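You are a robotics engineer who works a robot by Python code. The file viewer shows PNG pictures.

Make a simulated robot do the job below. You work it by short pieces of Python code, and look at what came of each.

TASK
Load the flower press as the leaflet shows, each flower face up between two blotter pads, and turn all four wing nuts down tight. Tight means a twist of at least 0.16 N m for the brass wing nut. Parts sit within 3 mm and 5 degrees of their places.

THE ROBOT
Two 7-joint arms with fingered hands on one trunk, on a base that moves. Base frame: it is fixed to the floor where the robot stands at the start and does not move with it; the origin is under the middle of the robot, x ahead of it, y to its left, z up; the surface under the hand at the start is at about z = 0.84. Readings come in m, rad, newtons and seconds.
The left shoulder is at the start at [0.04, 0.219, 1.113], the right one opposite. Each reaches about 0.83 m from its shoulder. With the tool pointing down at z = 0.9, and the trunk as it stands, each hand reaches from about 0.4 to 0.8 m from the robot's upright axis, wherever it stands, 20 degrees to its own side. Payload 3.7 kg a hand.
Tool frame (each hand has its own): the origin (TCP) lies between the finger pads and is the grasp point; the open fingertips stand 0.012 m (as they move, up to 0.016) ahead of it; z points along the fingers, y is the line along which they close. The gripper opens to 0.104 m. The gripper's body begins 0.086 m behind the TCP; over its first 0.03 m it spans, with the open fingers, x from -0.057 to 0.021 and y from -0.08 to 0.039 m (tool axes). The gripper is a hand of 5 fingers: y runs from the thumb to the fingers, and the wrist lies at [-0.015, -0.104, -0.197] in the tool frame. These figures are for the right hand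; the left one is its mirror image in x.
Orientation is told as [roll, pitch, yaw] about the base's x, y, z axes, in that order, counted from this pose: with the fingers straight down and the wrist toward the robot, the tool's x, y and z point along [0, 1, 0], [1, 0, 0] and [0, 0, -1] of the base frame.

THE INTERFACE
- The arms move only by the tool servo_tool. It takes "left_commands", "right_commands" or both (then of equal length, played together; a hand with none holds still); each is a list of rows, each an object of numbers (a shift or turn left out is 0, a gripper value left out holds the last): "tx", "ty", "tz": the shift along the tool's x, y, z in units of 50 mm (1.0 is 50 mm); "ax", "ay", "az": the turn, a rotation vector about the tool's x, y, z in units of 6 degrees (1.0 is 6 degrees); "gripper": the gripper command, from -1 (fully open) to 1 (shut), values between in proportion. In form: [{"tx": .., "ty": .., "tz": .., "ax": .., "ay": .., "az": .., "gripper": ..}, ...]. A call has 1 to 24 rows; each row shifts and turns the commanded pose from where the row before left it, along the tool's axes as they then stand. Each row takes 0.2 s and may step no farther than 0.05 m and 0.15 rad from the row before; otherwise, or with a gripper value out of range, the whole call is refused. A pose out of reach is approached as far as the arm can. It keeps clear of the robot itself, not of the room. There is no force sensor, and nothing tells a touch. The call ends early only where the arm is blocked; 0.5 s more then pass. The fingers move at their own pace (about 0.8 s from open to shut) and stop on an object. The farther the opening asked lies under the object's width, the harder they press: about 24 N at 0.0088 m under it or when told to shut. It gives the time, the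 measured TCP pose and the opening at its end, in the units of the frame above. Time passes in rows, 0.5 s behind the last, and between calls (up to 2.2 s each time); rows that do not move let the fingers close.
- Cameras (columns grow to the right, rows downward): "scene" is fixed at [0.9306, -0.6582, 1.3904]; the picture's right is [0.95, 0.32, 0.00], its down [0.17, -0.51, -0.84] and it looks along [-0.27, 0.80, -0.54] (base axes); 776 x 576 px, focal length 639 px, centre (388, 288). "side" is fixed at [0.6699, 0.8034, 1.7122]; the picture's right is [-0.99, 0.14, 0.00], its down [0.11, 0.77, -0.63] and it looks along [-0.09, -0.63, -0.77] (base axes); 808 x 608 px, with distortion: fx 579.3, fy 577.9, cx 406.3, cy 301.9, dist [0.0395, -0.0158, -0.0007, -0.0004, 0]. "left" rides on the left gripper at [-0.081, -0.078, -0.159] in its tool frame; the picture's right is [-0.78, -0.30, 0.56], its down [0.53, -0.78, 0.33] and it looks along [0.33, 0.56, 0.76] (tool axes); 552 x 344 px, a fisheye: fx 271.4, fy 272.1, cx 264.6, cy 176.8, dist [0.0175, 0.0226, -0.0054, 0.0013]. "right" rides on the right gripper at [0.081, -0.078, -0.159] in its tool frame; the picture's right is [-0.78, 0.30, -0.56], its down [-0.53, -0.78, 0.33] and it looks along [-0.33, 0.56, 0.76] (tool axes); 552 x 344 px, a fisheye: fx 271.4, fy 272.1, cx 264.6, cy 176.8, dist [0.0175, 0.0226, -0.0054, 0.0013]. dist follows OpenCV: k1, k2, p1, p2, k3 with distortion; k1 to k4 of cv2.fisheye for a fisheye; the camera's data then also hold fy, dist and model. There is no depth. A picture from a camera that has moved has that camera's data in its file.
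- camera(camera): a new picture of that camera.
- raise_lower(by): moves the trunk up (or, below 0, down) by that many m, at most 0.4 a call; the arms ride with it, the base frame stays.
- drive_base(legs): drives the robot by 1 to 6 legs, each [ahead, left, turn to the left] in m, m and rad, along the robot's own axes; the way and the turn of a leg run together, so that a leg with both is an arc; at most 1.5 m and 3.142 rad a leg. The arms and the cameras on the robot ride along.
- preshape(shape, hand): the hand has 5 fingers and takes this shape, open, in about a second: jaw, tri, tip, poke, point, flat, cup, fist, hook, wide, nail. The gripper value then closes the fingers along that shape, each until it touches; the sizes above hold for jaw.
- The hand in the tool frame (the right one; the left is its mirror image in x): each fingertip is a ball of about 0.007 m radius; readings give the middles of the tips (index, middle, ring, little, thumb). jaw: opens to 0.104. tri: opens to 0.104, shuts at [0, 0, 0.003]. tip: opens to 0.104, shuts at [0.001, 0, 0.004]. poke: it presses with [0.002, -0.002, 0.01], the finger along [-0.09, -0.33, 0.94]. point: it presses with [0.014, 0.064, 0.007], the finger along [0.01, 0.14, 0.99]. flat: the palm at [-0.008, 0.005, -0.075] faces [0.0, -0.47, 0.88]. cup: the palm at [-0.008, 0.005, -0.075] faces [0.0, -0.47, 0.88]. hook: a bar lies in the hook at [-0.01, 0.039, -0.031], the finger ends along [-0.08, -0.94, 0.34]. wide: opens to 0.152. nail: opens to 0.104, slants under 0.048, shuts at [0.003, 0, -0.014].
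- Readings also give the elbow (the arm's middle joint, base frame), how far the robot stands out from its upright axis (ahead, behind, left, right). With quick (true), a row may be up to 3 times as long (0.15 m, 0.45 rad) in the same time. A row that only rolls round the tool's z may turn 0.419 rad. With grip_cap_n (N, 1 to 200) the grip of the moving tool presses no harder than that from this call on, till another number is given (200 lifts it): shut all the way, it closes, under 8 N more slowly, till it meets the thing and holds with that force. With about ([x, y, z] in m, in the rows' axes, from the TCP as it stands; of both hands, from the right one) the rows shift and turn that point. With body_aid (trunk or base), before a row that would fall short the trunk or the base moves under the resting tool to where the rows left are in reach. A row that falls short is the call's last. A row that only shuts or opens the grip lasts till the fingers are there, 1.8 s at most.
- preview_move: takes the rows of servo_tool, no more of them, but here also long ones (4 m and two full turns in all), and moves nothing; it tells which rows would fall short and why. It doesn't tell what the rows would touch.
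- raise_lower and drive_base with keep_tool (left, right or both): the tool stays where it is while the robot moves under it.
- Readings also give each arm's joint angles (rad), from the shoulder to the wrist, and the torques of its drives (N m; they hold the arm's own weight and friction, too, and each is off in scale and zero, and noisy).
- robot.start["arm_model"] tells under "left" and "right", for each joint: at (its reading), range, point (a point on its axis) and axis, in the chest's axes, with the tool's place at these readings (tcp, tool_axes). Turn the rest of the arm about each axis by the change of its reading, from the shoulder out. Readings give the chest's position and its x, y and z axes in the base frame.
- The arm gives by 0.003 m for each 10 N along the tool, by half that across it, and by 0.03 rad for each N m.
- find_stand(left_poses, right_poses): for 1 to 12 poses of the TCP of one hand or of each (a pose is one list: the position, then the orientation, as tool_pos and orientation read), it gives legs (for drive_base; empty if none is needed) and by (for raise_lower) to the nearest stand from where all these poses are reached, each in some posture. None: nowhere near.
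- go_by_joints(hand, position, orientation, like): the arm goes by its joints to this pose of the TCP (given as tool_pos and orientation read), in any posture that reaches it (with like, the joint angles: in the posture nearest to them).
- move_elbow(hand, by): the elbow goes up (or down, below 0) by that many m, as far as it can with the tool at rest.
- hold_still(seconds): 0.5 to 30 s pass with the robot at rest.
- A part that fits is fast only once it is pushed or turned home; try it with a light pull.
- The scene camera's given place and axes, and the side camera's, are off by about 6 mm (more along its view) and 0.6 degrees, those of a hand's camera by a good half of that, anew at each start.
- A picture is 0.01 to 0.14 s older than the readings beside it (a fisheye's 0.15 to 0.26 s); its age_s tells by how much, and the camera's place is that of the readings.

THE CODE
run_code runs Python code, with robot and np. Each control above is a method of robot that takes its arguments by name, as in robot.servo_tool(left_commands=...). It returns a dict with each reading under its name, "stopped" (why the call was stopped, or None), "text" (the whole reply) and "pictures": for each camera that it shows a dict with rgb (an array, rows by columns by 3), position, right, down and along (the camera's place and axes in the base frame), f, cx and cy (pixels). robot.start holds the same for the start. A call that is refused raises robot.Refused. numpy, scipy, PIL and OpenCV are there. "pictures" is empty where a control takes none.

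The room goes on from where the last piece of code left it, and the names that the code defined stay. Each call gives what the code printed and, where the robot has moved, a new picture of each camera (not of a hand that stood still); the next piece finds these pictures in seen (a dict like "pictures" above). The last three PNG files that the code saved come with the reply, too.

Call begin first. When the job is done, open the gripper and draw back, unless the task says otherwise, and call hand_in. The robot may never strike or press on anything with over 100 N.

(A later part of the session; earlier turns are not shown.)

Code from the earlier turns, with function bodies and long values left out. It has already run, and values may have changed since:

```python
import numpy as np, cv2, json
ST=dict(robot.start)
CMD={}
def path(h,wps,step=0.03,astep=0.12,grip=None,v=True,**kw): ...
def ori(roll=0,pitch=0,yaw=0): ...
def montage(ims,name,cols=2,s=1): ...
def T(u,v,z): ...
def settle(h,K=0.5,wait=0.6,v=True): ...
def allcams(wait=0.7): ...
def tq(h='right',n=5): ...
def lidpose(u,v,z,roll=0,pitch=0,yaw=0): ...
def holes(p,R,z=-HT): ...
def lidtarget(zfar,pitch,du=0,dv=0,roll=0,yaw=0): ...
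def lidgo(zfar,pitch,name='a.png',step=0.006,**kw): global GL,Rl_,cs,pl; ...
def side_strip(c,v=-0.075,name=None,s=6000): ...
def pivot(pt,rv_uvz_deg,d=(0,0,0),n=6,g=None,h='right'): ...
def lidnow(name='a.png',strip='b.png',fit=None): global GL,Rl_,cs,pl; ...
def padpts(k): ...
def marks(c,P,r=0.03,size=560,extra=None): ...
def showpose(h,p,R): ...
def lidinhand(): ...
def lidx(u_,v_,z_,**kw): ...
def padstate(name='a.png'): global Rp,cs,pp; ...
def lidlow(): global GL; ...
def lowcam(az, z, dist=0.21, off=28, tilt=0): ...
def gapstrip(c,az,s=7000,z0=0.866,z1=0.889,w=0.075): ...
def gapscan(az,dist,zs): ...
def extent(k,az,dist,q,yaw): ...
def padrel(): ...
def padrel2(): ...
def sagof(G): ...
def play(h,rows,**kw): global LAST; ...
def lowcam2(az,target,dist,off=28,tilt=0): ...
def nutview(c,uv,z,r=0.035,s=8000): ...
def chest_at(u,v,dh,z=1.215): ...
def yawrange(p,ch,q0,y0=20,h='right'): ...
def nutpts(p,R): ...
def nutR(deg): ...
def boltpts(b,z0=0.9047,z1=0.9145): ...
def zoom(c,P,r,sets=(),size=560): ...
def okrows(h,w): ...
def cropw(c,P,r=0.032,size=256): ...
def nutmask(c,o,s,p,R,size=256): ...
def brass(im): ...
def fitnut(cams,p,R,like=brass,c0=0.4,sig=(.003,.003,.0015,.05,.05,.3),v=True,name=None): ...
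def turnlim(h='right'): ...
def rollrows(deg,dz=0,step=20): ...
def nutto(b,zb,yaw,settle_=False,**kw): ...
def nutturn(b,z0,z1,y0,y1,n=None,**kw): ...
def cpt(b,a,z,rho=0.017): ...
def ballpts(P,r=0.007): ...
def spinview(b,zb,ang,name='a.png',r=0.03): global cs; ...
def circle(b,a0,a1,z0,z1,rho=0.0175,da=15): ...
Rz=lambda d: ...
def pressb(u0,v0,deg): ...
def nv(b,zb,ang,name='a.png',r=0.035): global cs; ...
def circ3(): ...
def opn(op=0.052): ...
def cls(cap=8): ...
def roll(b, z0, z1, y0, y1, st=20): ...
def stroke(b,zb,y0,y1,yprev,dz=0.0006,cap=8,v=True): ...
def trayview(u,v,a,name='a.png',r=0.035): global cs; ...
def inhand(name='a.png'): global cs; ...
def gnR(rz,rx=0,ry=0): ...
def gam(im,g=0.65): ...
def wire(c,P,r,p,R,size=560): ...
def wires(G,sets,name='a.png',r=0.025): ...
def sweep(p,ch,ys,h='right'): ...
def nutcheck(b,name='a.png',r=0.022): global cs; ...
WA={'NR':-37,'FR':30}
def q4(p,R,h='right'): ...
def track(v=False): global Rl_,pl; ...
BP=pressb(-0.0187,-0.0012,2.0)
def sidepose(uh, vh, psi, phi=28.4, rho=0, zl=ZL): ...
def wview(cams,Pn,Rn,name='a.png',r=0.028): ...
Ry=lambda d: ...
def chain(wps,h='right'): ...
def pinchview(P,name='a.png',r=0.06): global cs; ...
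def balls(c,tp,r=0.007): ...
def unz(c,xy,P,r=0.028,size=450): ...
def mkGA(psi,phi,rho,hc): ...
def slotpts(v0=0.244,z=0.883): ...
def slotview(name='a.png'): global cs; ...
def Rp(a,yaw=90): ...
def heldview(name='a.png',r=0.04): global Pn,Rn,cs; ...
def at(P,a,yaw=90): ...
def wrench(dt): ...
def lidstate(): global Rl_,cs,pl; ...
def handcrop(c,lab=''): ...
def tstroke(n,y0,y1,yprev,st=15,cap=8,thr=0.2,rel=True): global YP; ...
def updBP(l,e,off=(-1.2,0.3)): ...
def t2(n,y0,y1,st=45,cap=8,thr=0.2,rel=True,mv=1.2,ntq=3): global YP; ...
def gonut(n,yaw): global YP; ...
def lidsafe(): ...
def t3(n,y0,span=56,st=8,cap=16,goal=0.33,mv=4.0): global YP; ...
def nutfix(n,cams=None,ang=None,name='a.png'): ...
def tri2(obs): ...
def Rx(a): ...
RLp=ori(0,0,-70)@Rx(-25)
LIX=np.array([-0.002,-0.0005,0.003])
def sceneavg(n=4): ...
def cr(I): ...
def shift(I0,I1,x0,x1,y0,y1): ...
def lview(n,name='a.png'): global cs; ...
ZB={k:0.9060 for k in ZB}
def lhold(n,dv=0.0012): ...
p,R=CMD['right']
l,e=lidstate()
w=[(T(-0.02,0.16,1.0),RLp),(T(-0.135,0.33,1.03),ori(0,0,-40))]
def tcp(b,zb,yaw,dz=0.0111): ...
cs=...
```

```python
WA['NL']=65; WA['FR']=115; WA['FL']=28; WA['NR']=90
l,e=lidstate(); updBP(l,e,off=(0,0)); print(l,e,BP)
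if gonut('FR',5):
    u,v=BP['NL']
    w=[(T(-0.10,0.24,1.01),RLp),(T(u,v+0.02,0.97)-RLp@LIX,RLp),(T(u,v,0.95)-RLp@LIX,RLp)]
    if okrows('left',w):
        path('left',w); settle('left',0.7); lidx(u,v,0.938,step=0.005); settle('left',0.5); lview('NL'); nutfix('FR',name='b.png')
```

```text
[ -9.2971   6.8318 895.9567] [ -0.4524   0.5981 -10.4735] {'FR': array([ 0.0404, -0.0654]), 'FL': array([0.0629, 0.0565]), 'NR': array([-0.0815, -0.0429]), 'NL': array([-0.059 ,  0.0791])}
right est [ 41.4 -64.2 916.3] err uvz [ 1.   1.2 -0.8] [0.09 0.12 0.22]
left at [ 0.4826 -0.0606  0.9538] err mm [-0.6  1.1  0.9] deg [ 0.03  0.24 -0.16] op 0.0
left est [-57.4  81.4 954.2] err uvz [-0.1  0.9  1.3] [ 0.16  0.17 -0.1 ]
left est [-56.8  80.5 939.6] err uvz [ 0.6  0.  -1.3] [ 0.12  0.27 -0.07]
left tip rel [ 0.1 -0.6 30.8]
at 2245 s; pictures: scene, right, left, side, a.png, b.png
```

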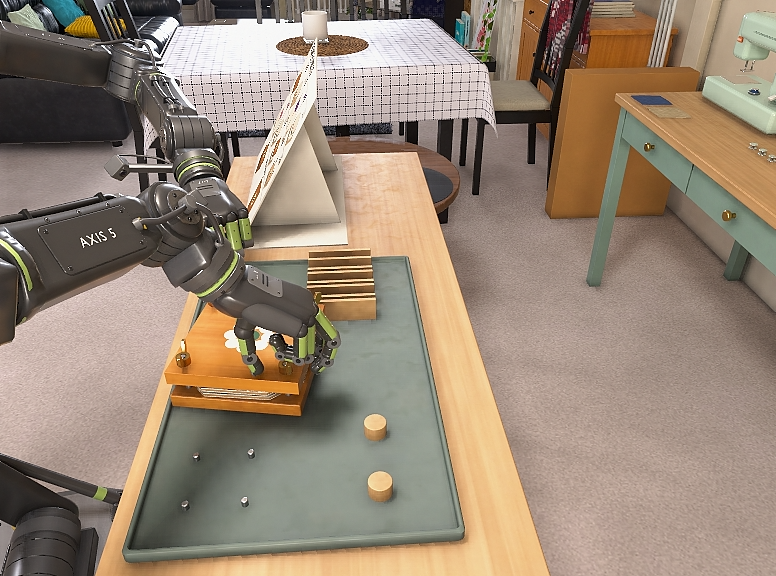

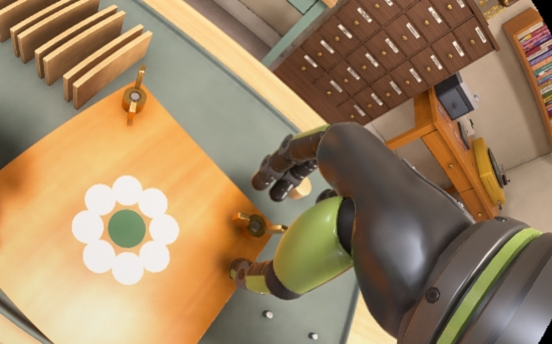

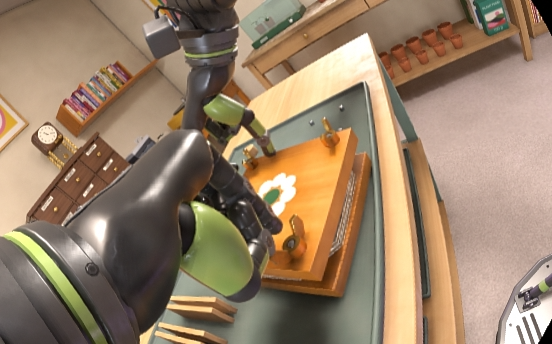

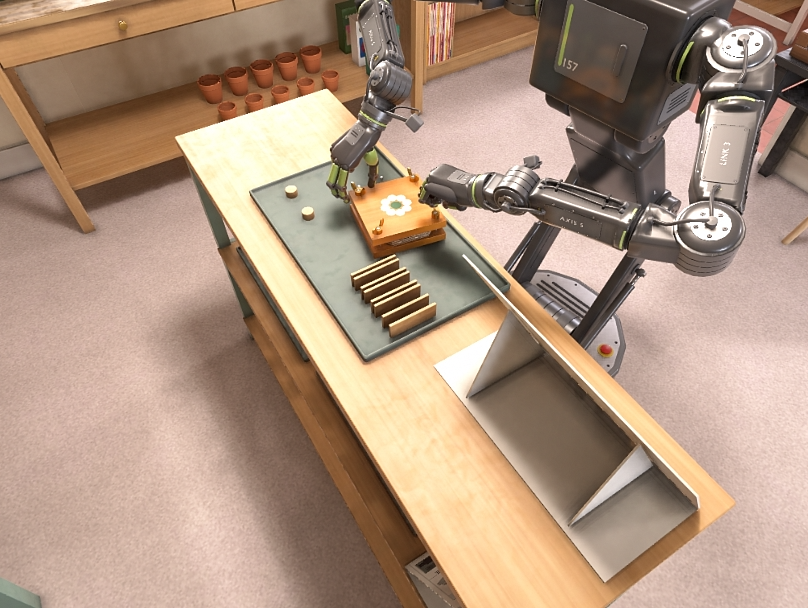

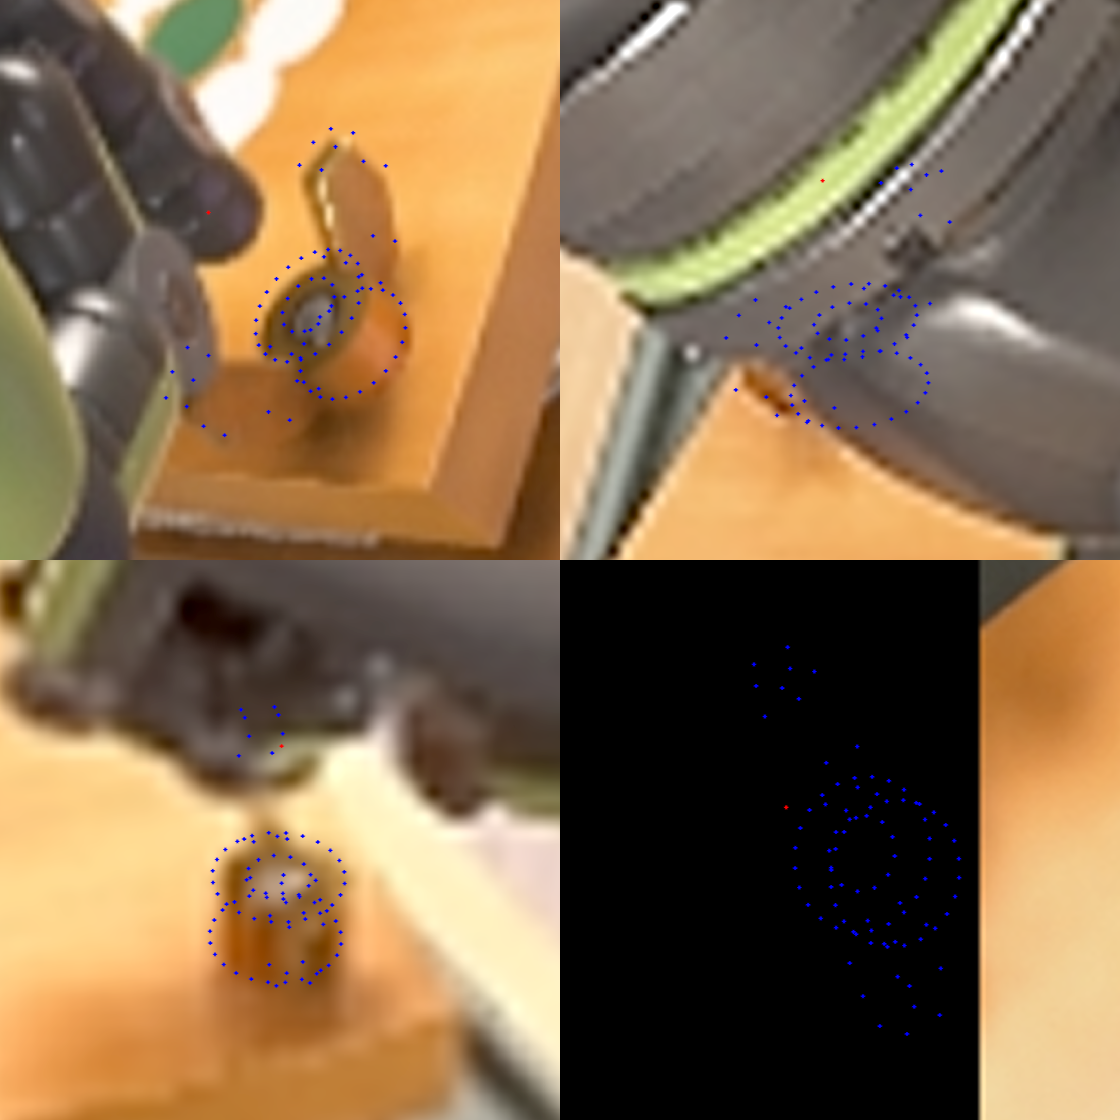

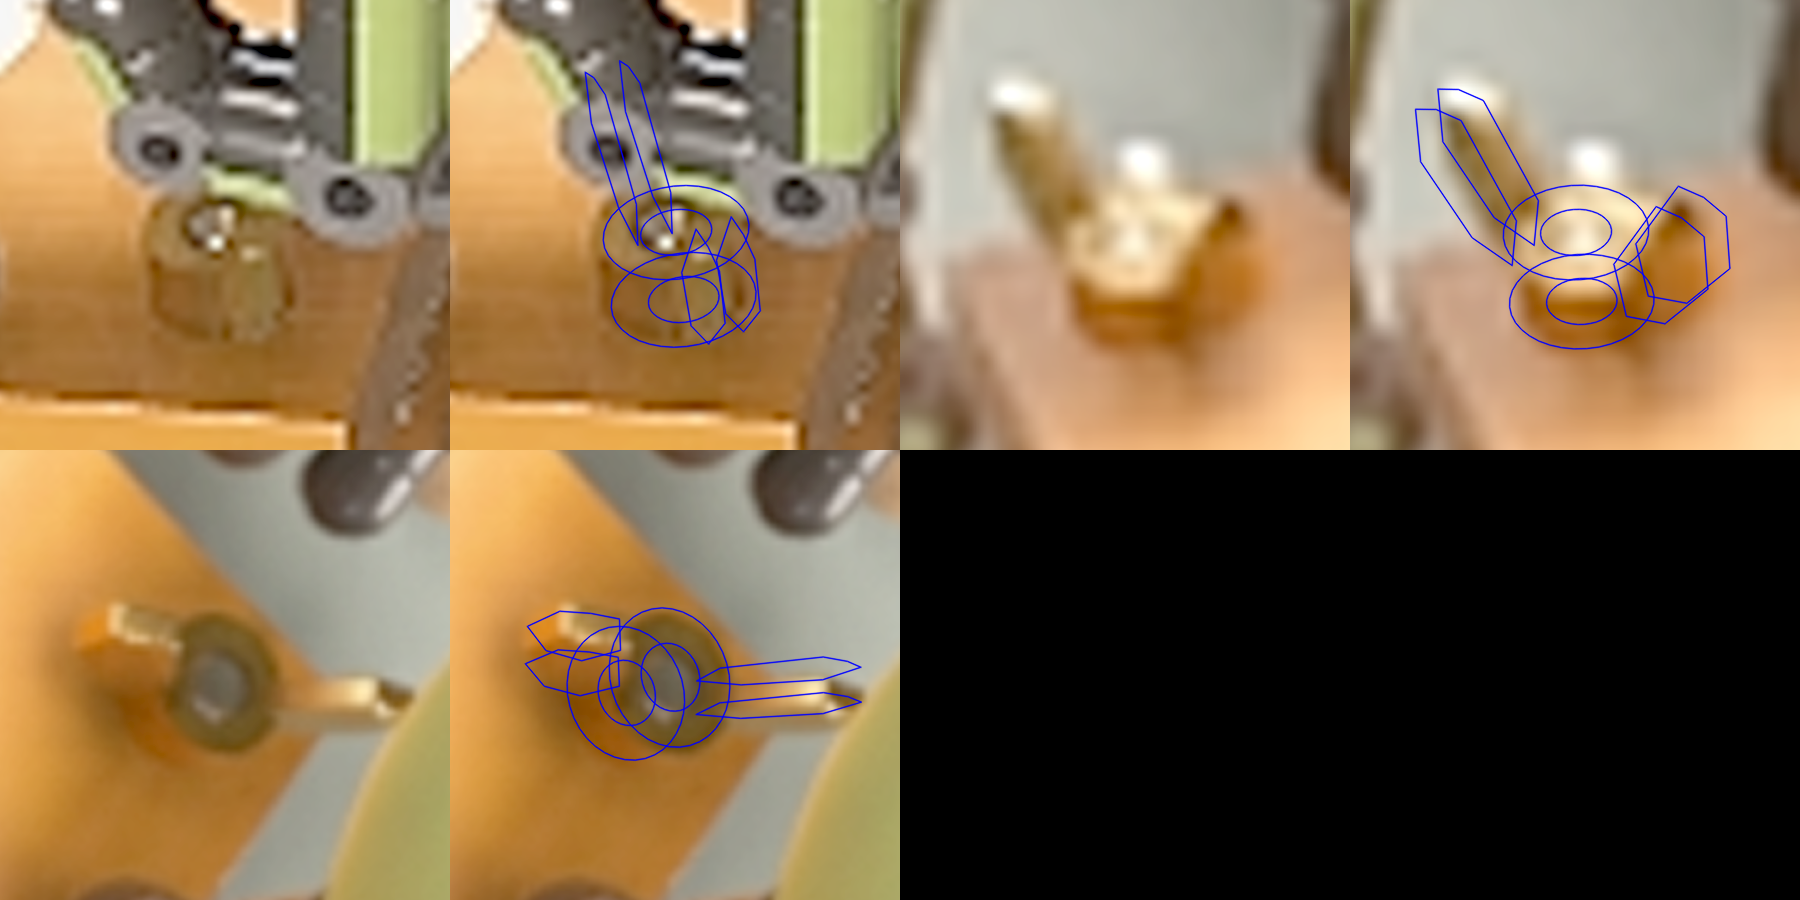

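```python
BP['NL']=np.array([-0.0595,0.0793]); BP['FR']=np.array([0.0394,-0.0652])
u,v=BP['NL']
lidx(u,v,0.928,step=0.004); settle('left',0.6); lidx(u,v,0.927); tl0=tq('left',4)[0]
for z in(0.921,0.9195,0.918,0.917):
    lidx(u,v,z,step=0.002); tl=tq('left',3)[0]; settle('left',0); print(z,(tl-tl0).round(2),np.array(ST['left_fingertips'])[0])
    if (tl-tl0)[5]<-0.55: break
lview('NL')
c0,c1=t3('FR',4,span=64,cap=15,goal=0.33,mv=5)
print(np.array(ST['left_fingertips'])[0], (tq('left',3)[0]-tl0).round(2))
```

```text
left est [-58.2  79.7 930.4] err uvz [-0.3 -1.1 -0.5] [-0.34 -0.13 -0.07]
left est [-58.   81.3 923.7] err uvz [-0.1  0.5 -0.2] [ 0.19 -0.16 -0.07]
0.921 [-0.05  0.58 -0.34 -0.25 -0.02 -0.11 -0.04] [-0.002   0.0011  0.0027]
left est [-57.7  80.8 924.2] err uvz [0.2 0.  1.8] [ 0.07 -0.19 -0.11]
0.9195 [-0.78  0.18 -1.2  -0.39 -0.01 -0.5  -0.05] [-0.0037 -0.0024  0.002 ]
left est [-57.9  82.5 924.1] err uvz [-0.   1.8  3.1] [ 0.01 -0.16 -0.09]
0.918 [-1.94  0.37 -2.25 -1.   -0.17 -0.82 -0.13] [-0.0019  0.0004  0.0031]
left tip rel [ 3.7 -2.9 14.1]
FR [-11.8  12.8 896.1] [-0.3  0.1 -8.4] G [-0.7 -0.5  0. ]
y   -4 F [ 3.1 -2.5 -0.7] Tz 0.00 yawerr 0.0 err [-2.4 -0.   1.7] tips [ 8. 11. -8.  8.  0. -9.] lid [-12.2  13.3 895.9] [-0.2  1.1 -8.7]
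y  -12 F [ 2.9 -2.8 -1.1] Tz -0.02 yawerr 0.3 err [-1.8  0.7  2.1] tips [  9.   8. -10.   4.   0.  -2.] lid [-12.9  17.2 896. ] [ 0.   0.6 -7.6]
y  -20 F [ 1.8 -1.2 -0.7] Tz -0.09 yawerr -0.2 err [-1.7 -0.6  0.6] tips [  8.   7. -10.   4.  -1.  -2.] lid [-13.9  16.  895.9] [-0.6 -0.3 -8.5]
y  -28 F [ 1.  -2.1  0.1] Tz -0.02 yawerr -0.1 err [-0.9 -0.5 -0.5] tips [  9.   6. -10.   5.   0.   0.] lid [-13.7  17.  896.1] [-0.6 -0.2 -8.3]
y  -36 F [ 1.3 -1.9 -0.5] Tz 0.08 yawerr -0.2 err [0.2 0.3 1.2] tips [ 9.  4. -9.  6. -1.  0.] lid [-13.   17.6 895.6] [-0.1  0.  -8.3]
y  -44 F [1.5 0.7 1.5] Tz 0.11 yawerr -0.2 err [0.3 0.6 0.9] tips [ 9.  4. -9.  6. -2.  0.] lid [-12.8  17.6 896.4] [ 0.4 -0.1 -8. ]
y  -52 F [ 1.   0.2 -2.1] Tz 0.12 yawerr -0.4 err [0.1 0.5 0.6] tips [ 9.  4. -9.  6. -2.  0.] lid [-12.8  17.2 896.3] [ 0.  -0.1 -8.1]
y  -60 F [ 0.2  0.6 -2.2] Tz 0.24 yawerr -0.7 err [ 0.7 -0.7  1.5] tips [  9.   5. -10.   7.  -3.   1.] lid [-12.9  18.1 896.7] [ 0.8 -0.1 -8.1]
release: dtau [ 1.34  0.36  0.66 -0.36 -0.22 -0.33  0.16] wrench [-0.02  0.48 -2.79  0.02 -0.03  0.19] +-0.06
lid [-12.8  19.  896.7] [ 0.7 -0.3 -7.5]
end
[-0.0016 -0.0002  0.002 ] [-1.48  1.06 -2.13 -0.77 -0.03 -1.01 -0.11]
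at 2323 s; pictures: scene, right, left, side, a.png, s.png
```

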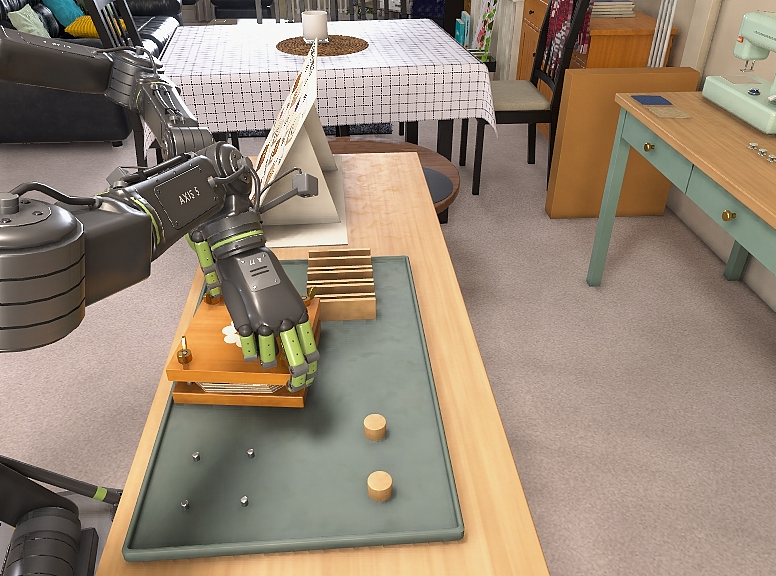

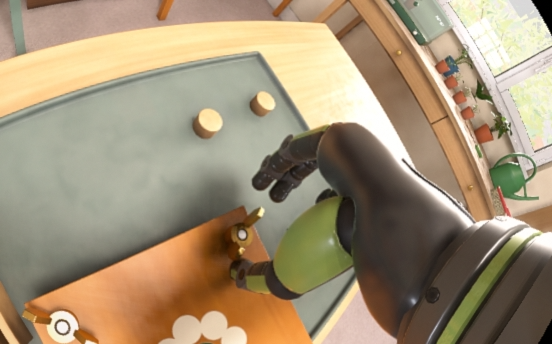

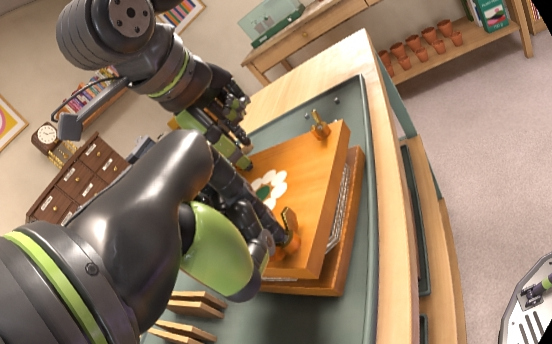

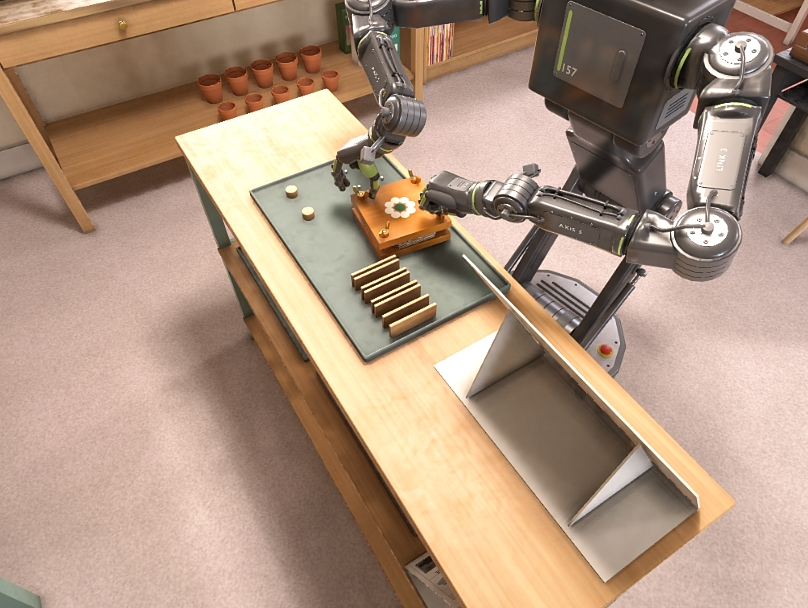

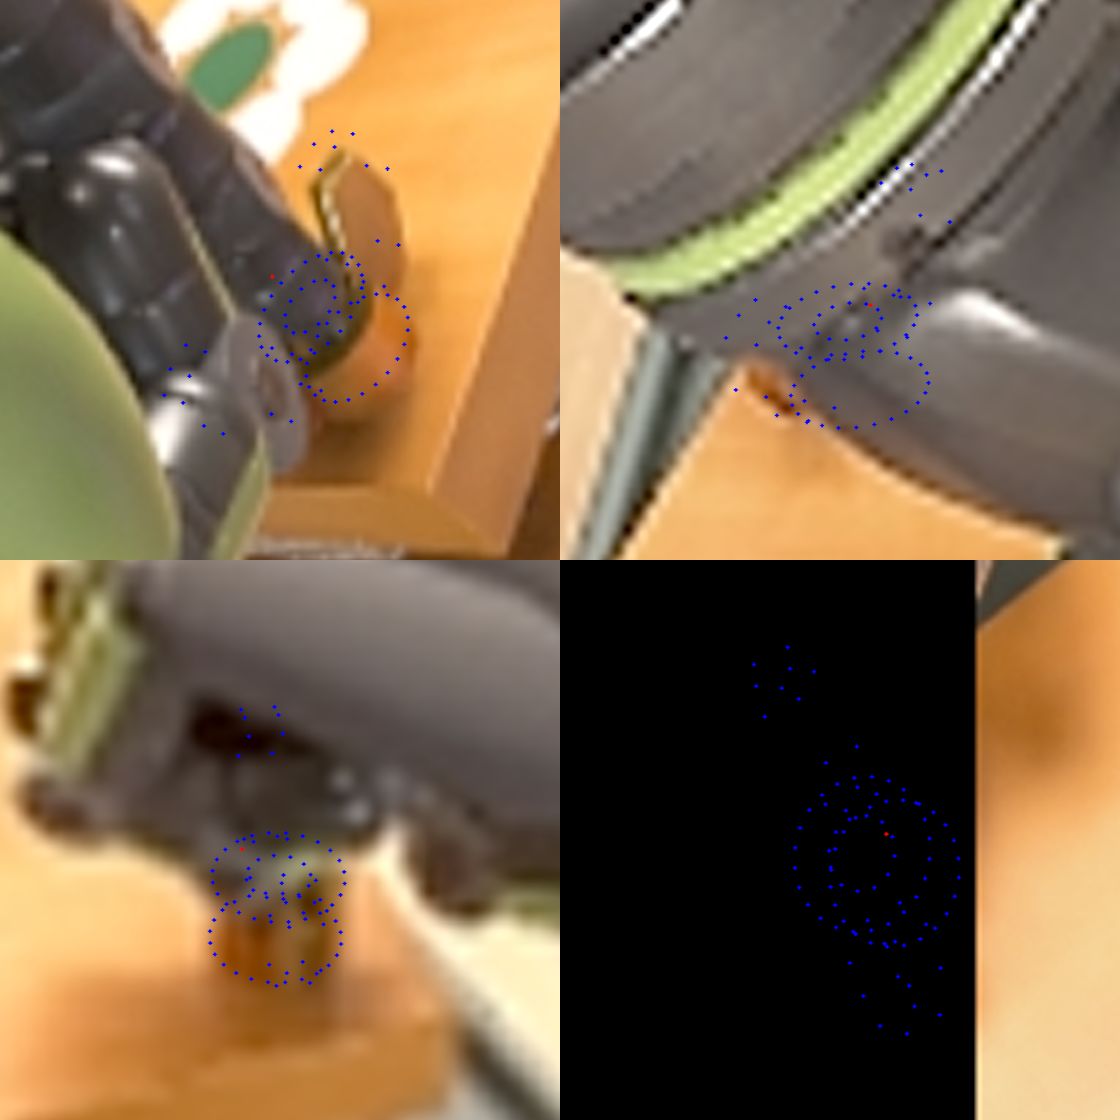

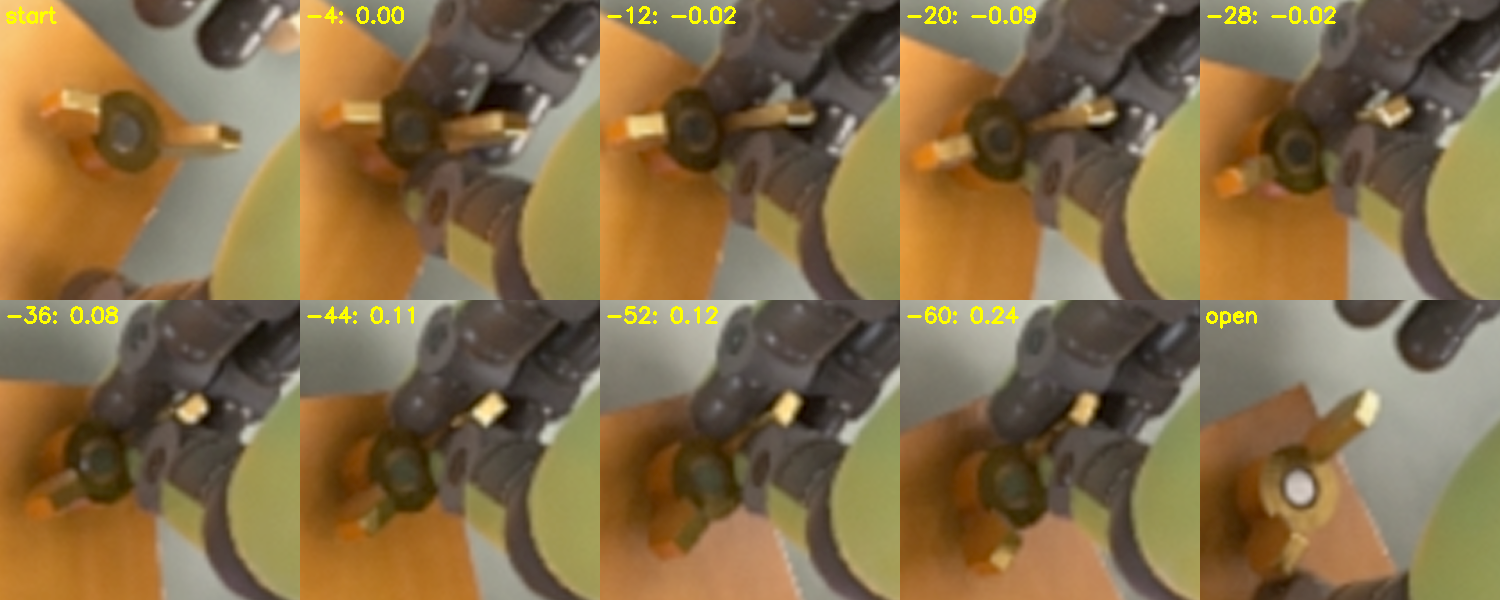

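```python
settle('left',0); settle('right',0)
p,R=CMD['left']; path('left',[(p+[0,0,0.012],R)],step=0.003,v=False); path('left',[(p+[0,0,0.05],R)],step=0.015)
p,R=CMD['right']; path('right',[(p+[0,0,0.04],R)],step=0.015)
w=[(T(-0.10,0.24,1.01),RLp),(T(-0.135,0.33,1.03),ori(0,0,-40))]
if okrows('left',w): path('left',w)
l,e=lidstate(); print(l,e); l,e=lidstate(); print(l,e)
montage([gam(zoom(c,T(l[0]/1e3,l[1]/1e3,0.885),0.14,[],700),0.9) for c in cs],'a.png')
```

```text
left est [-57.5  81.1 922.8] err uvz [0.4 0.4 1.9] [ 0.03 -0.22 -0.09]
right est [ 39.2 -65.2 916.7] err uvz [-1.1  0.1 -0.4] [0.01 0.25 0.23]
left at [ 0.4819 -0.0635  0.9715] err mm [-0.7 -1.8  0.6] deg [ 0.2  -0.02 -0.13] op 0.0
right at [ 0.63   -0.1575  0.957 ] err mm [-0.9 -1.  -0.1] deg [-0.15  0.18  0.17] op 0.0524
left at [0.3116 0.135  1.0293] err mm [-0.9 -1.1 -0.7] deg [-0.04 -0.35 -0.  ] op 0.0
[-13.0464  18.6736 895.6833] [-0.1477 -0.4543 -7.5839]
[-13.0495  18.6793 895.6937] [-0.1429 -0.41   -7.5835]
at 2332 s; pictures: scene, right, left, side, a.png
```

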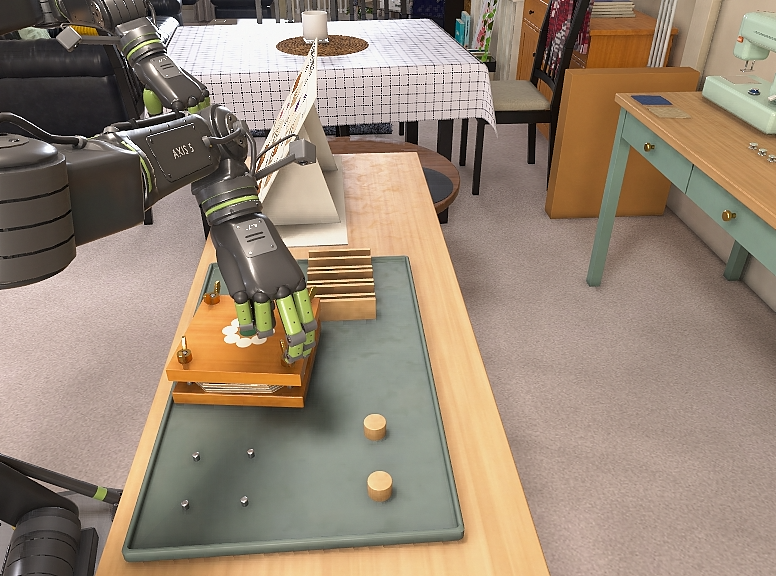

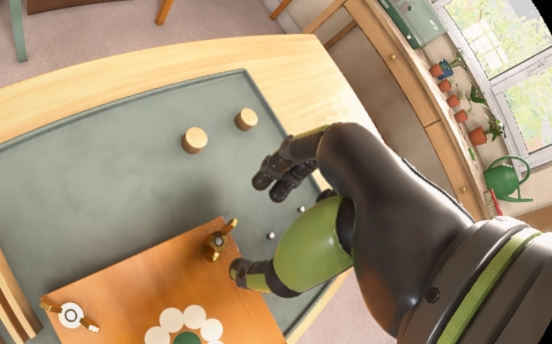

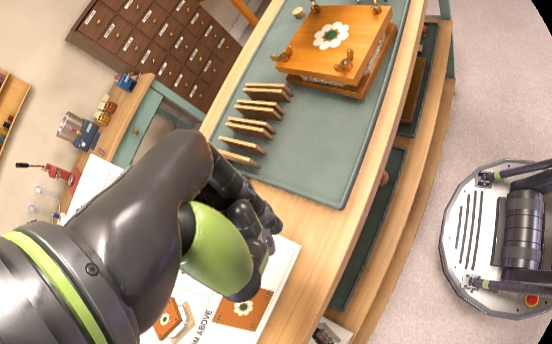

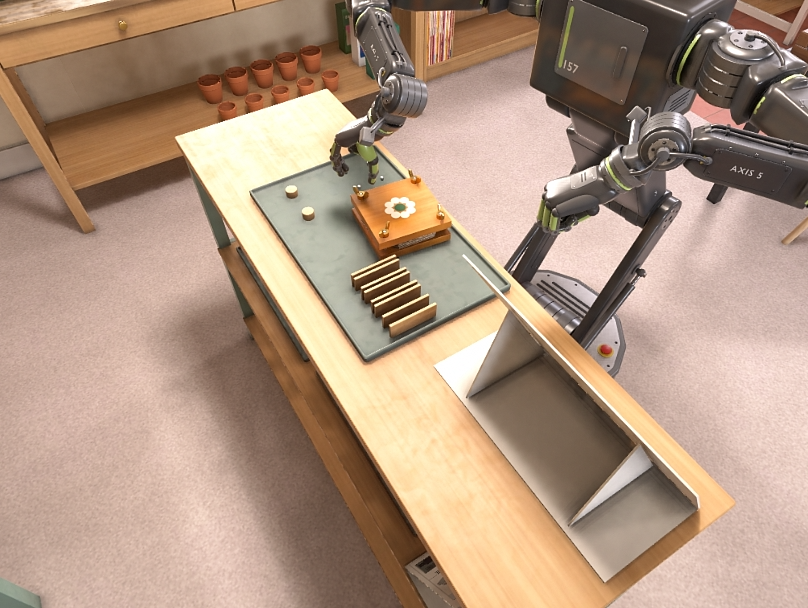

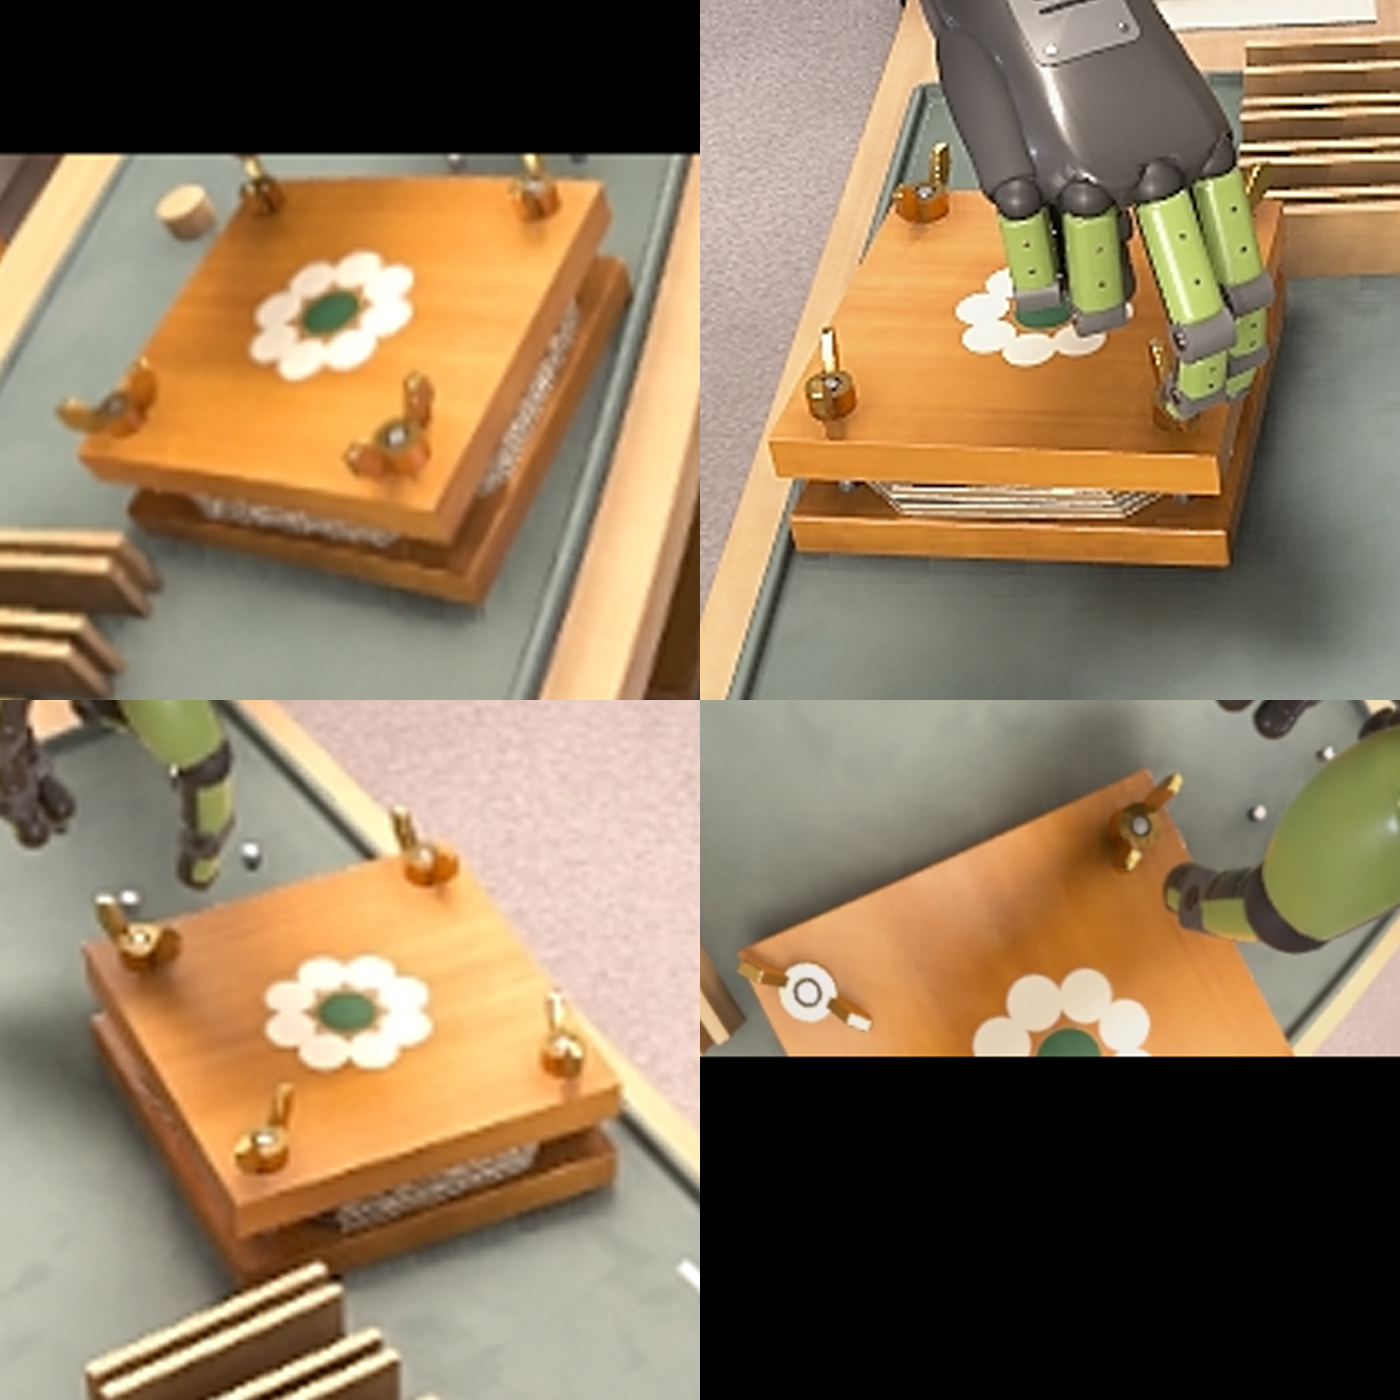

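```python
updBP(l,e,off=(0,0)); WA['FR']=116; print(BP)
if gonut('FR',5):
    cs=allcams(); nutfix('FR')
```

```text
{'FR': array([ 0.0402, -0.051 ]), 'FL': array([0.0566, 0.072 ]), 'NR': array([-0.0827, -0.0346]), 'NL': array([-0.0663,  0.0883])}
right est [ 39.6 -50.2 917.3] err uvz [-0.6  0.8  0.2] [-0.2   0.14  0.1 ]
at 2339 s; pictures: scene, right, side, a.png
```

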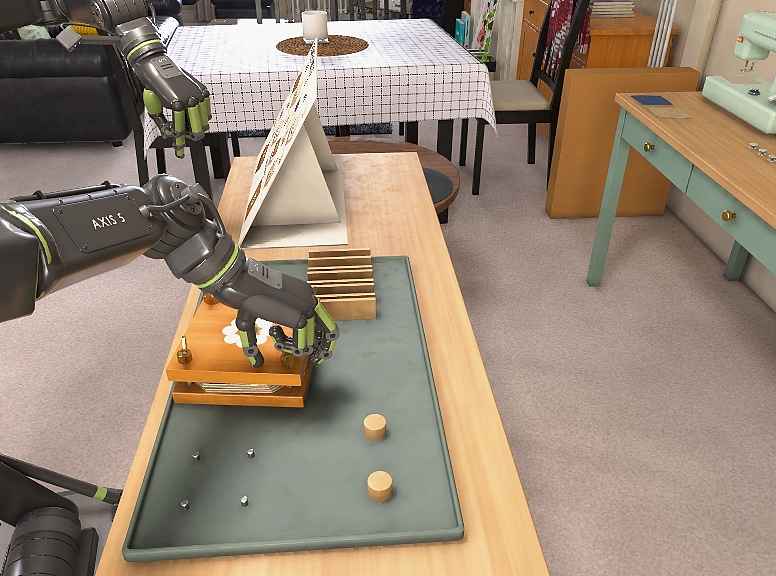

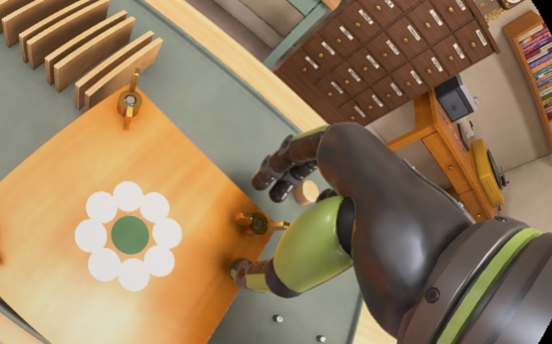

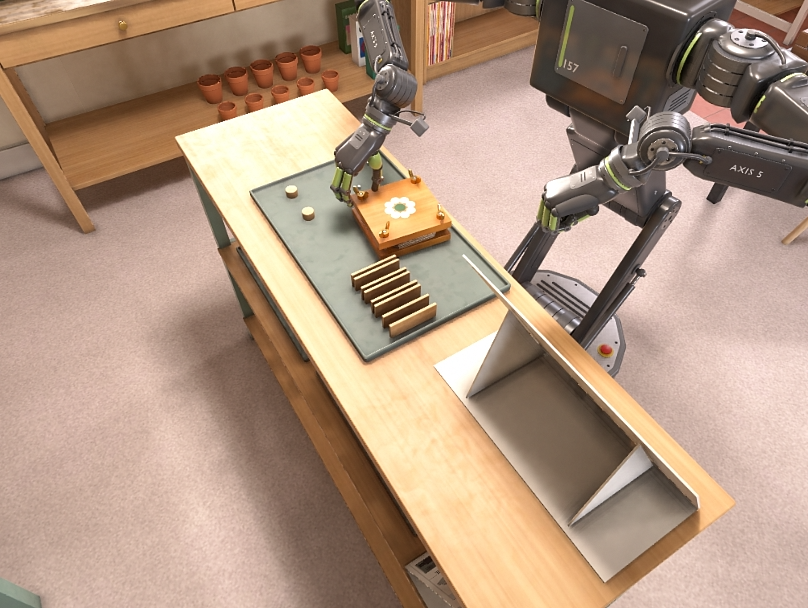

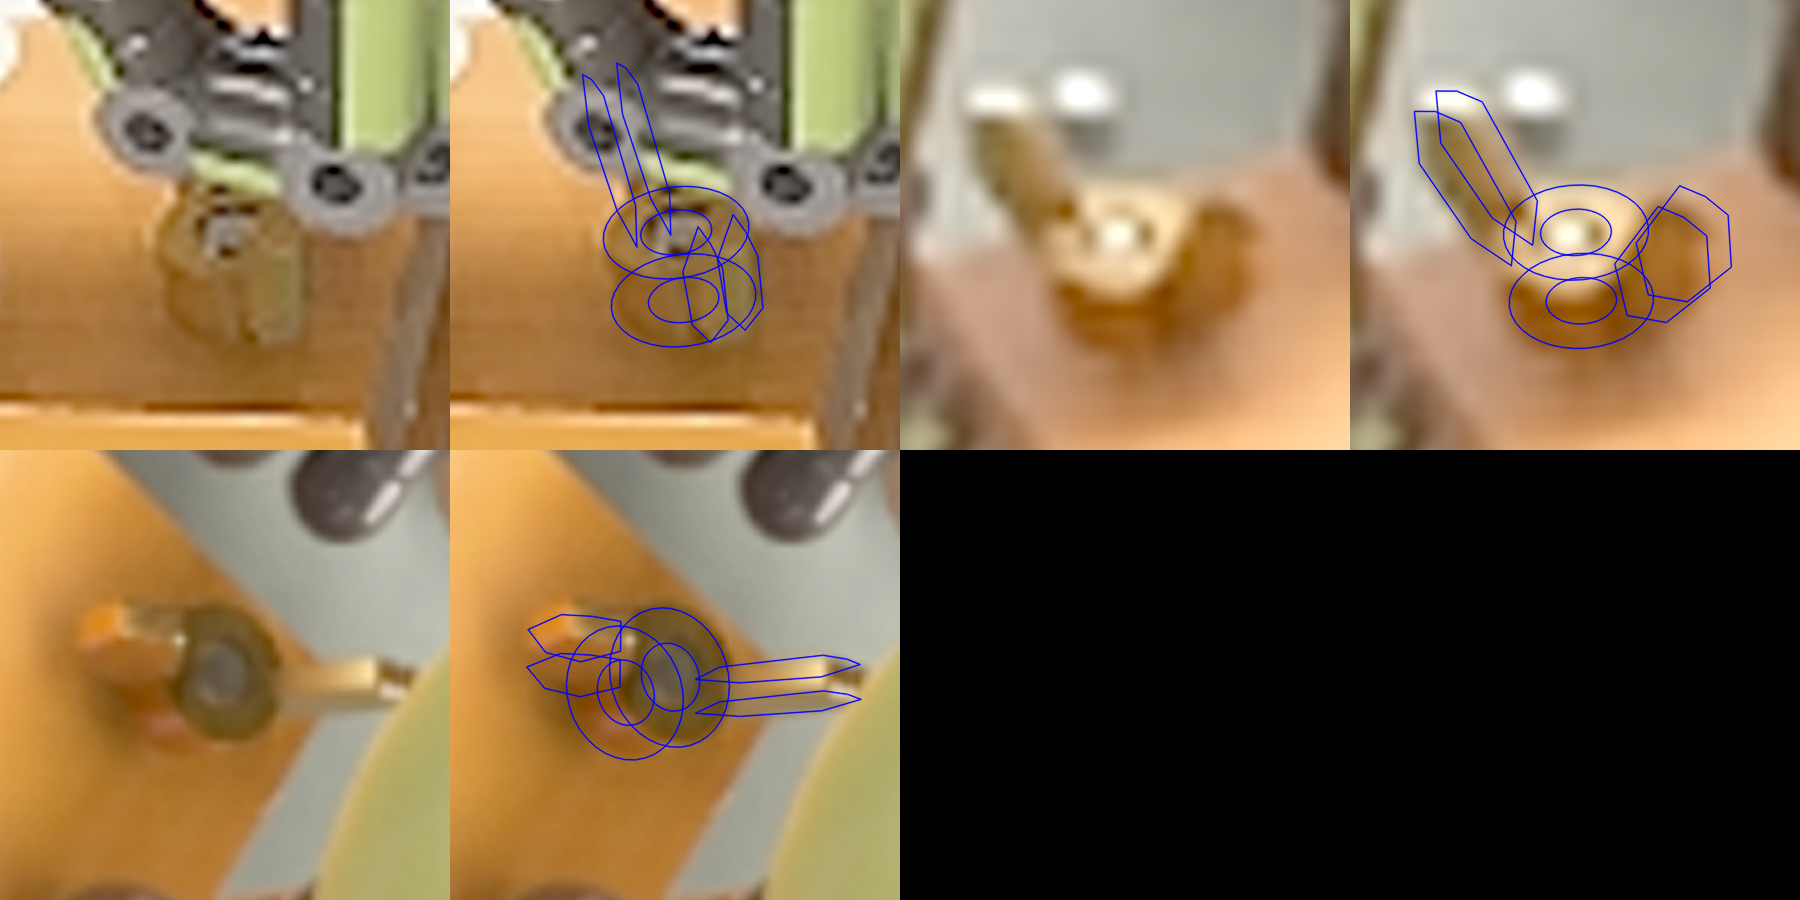

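```python
BP['FR']=np.array([0.0408,-0.0511])
c0,c1=t3('FR',6,span=64,cap=14,goal=0.33,mv=6)
```

```text
FR [-12.7  17.7 895.9] [-0.4 -0.1 -7.7] G [ 0.7 -0.7  0. ]
y   -2 F [-3.   1.5  1. ] Tz 0.14 yawerr -0.1 err [ 2.1  0.9 -0.3] tips [  8.   6.  -9.  10.  -1. -13.] lid [-12.5  18.9 896. ] [ 0.  -0.3 -6.6]
y  -10 F [-1.6  0.7  0.1] Tz 0.16 yawerr -0.5 err [ 1.2 -0.3  0.4] tips [  9.   7.  -8.  11.  -1. -14.] lid [-12.3  18.3 895.7] [-0.4  0.4 -7. ]
y  -18 F [-0.5  2.9  0.7] Tz 0.23 yawerr -0.0 err [ 1.4 -0.7  0.8] tips [  8.   5.  -9.  11.   1. -13.] lid [-12.3  17.  895.3] [-0.4  0.4 -8.3]
y  -26 F [-1.9  1.2 -0.4] Tz 0.15 yawerr -0.2 err [-0.2 -0.8  0.9] tips [  8.   5.  -7.  11.  -0. -13.] lid [-13.1  15.7 894.7] [-0.5  0.1 -8.6]
y  -34 F [-1.2  0.1 -0.2] Tz 0.34 yawerr -0.6 err [ 0.4 -0.4  1.1] tips [  8.   5.  -8.  13.  -1. -12.] lid [-12.4  16.2 895.3] [-0.6 -0.1 -8.5]
release: dtau [ 0.26  0.66  0.24 -0.61 -0.08 -0.22  0.28] wrench [ 0.12  0.86 -0.2   0.02  0.01  0.32] +-0.06
lid [-12.4  16.  895.1] [-0.5 -0.2 -8.7]
torque
at 2392 s; pictures: scene, right, side, s.png
```

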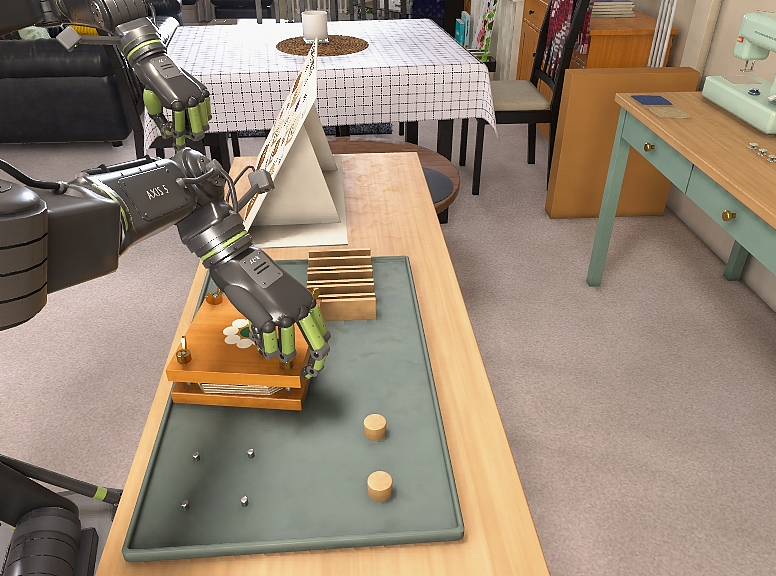

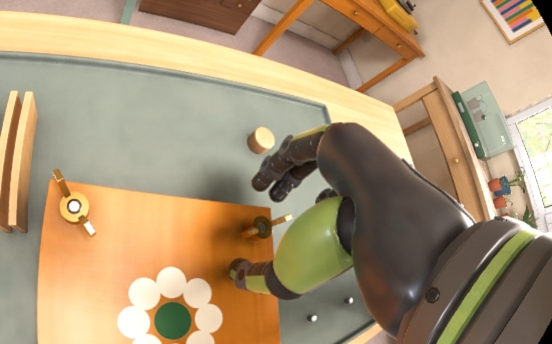

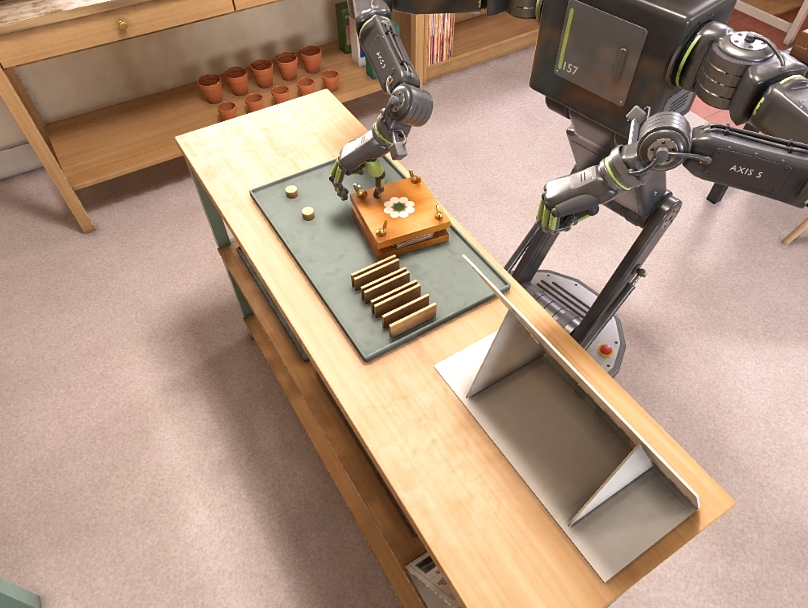

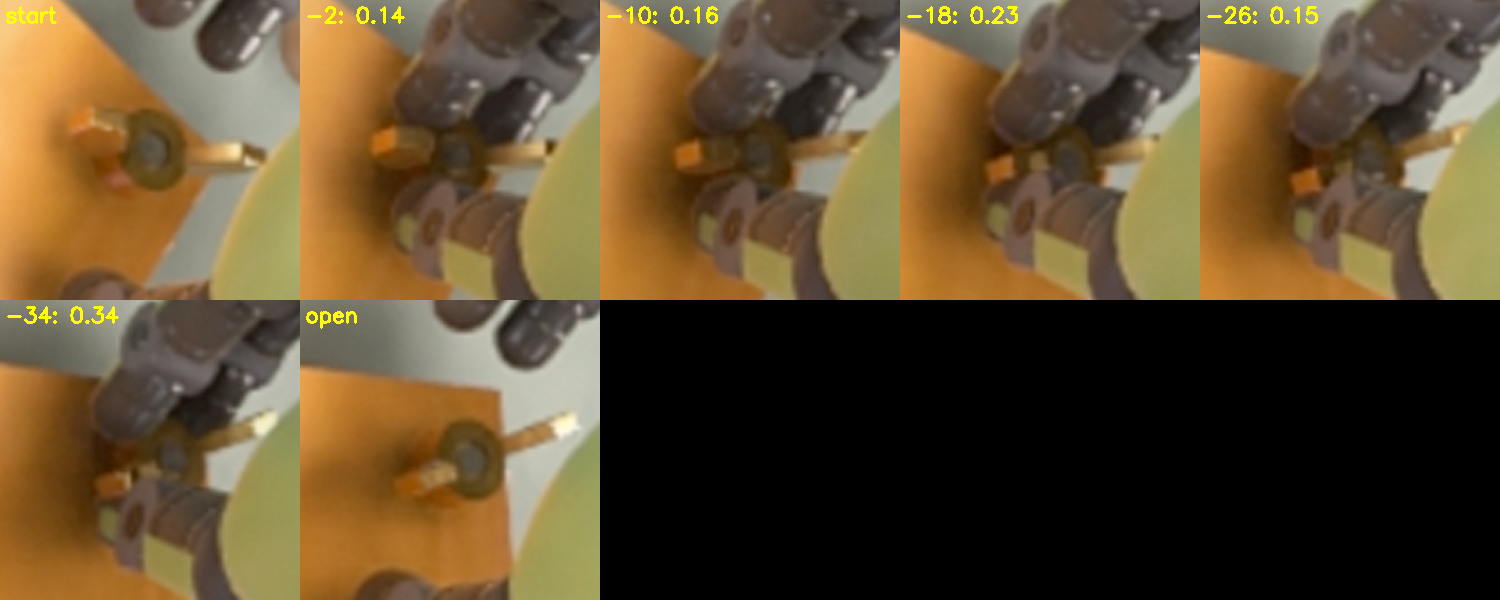

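```python
l,e=lidstate(); updBP(l,e,off=(0,0)); print(l,e,BP)
WA.update(FR=103,NR=92,NL=67,FL=30)
if gonut('NR',175):
    cs=allcams(); wview(cs,T(*BP['NR'],ZB['NR']),nutR(WA['NR']),r=0.026)
```

```text
[-12.4988  16.0162 895.1653] [-0.439  -0.3086 -8.7217] {'FR': array([ 0.0394, -0.0547]), 'FL': array([0.0582, 0.0679]), 'NR': array([-0.0832, -0.0359]), 'NL': array([-0.0644,  0.0867])}
right est [-82.8 -35.4 917.6] err uvz [0.4 0.5 0.5] [-0.11 -0.14 -0.1 ]
at 2405 s; pictures: scene, right, side, a.png
```

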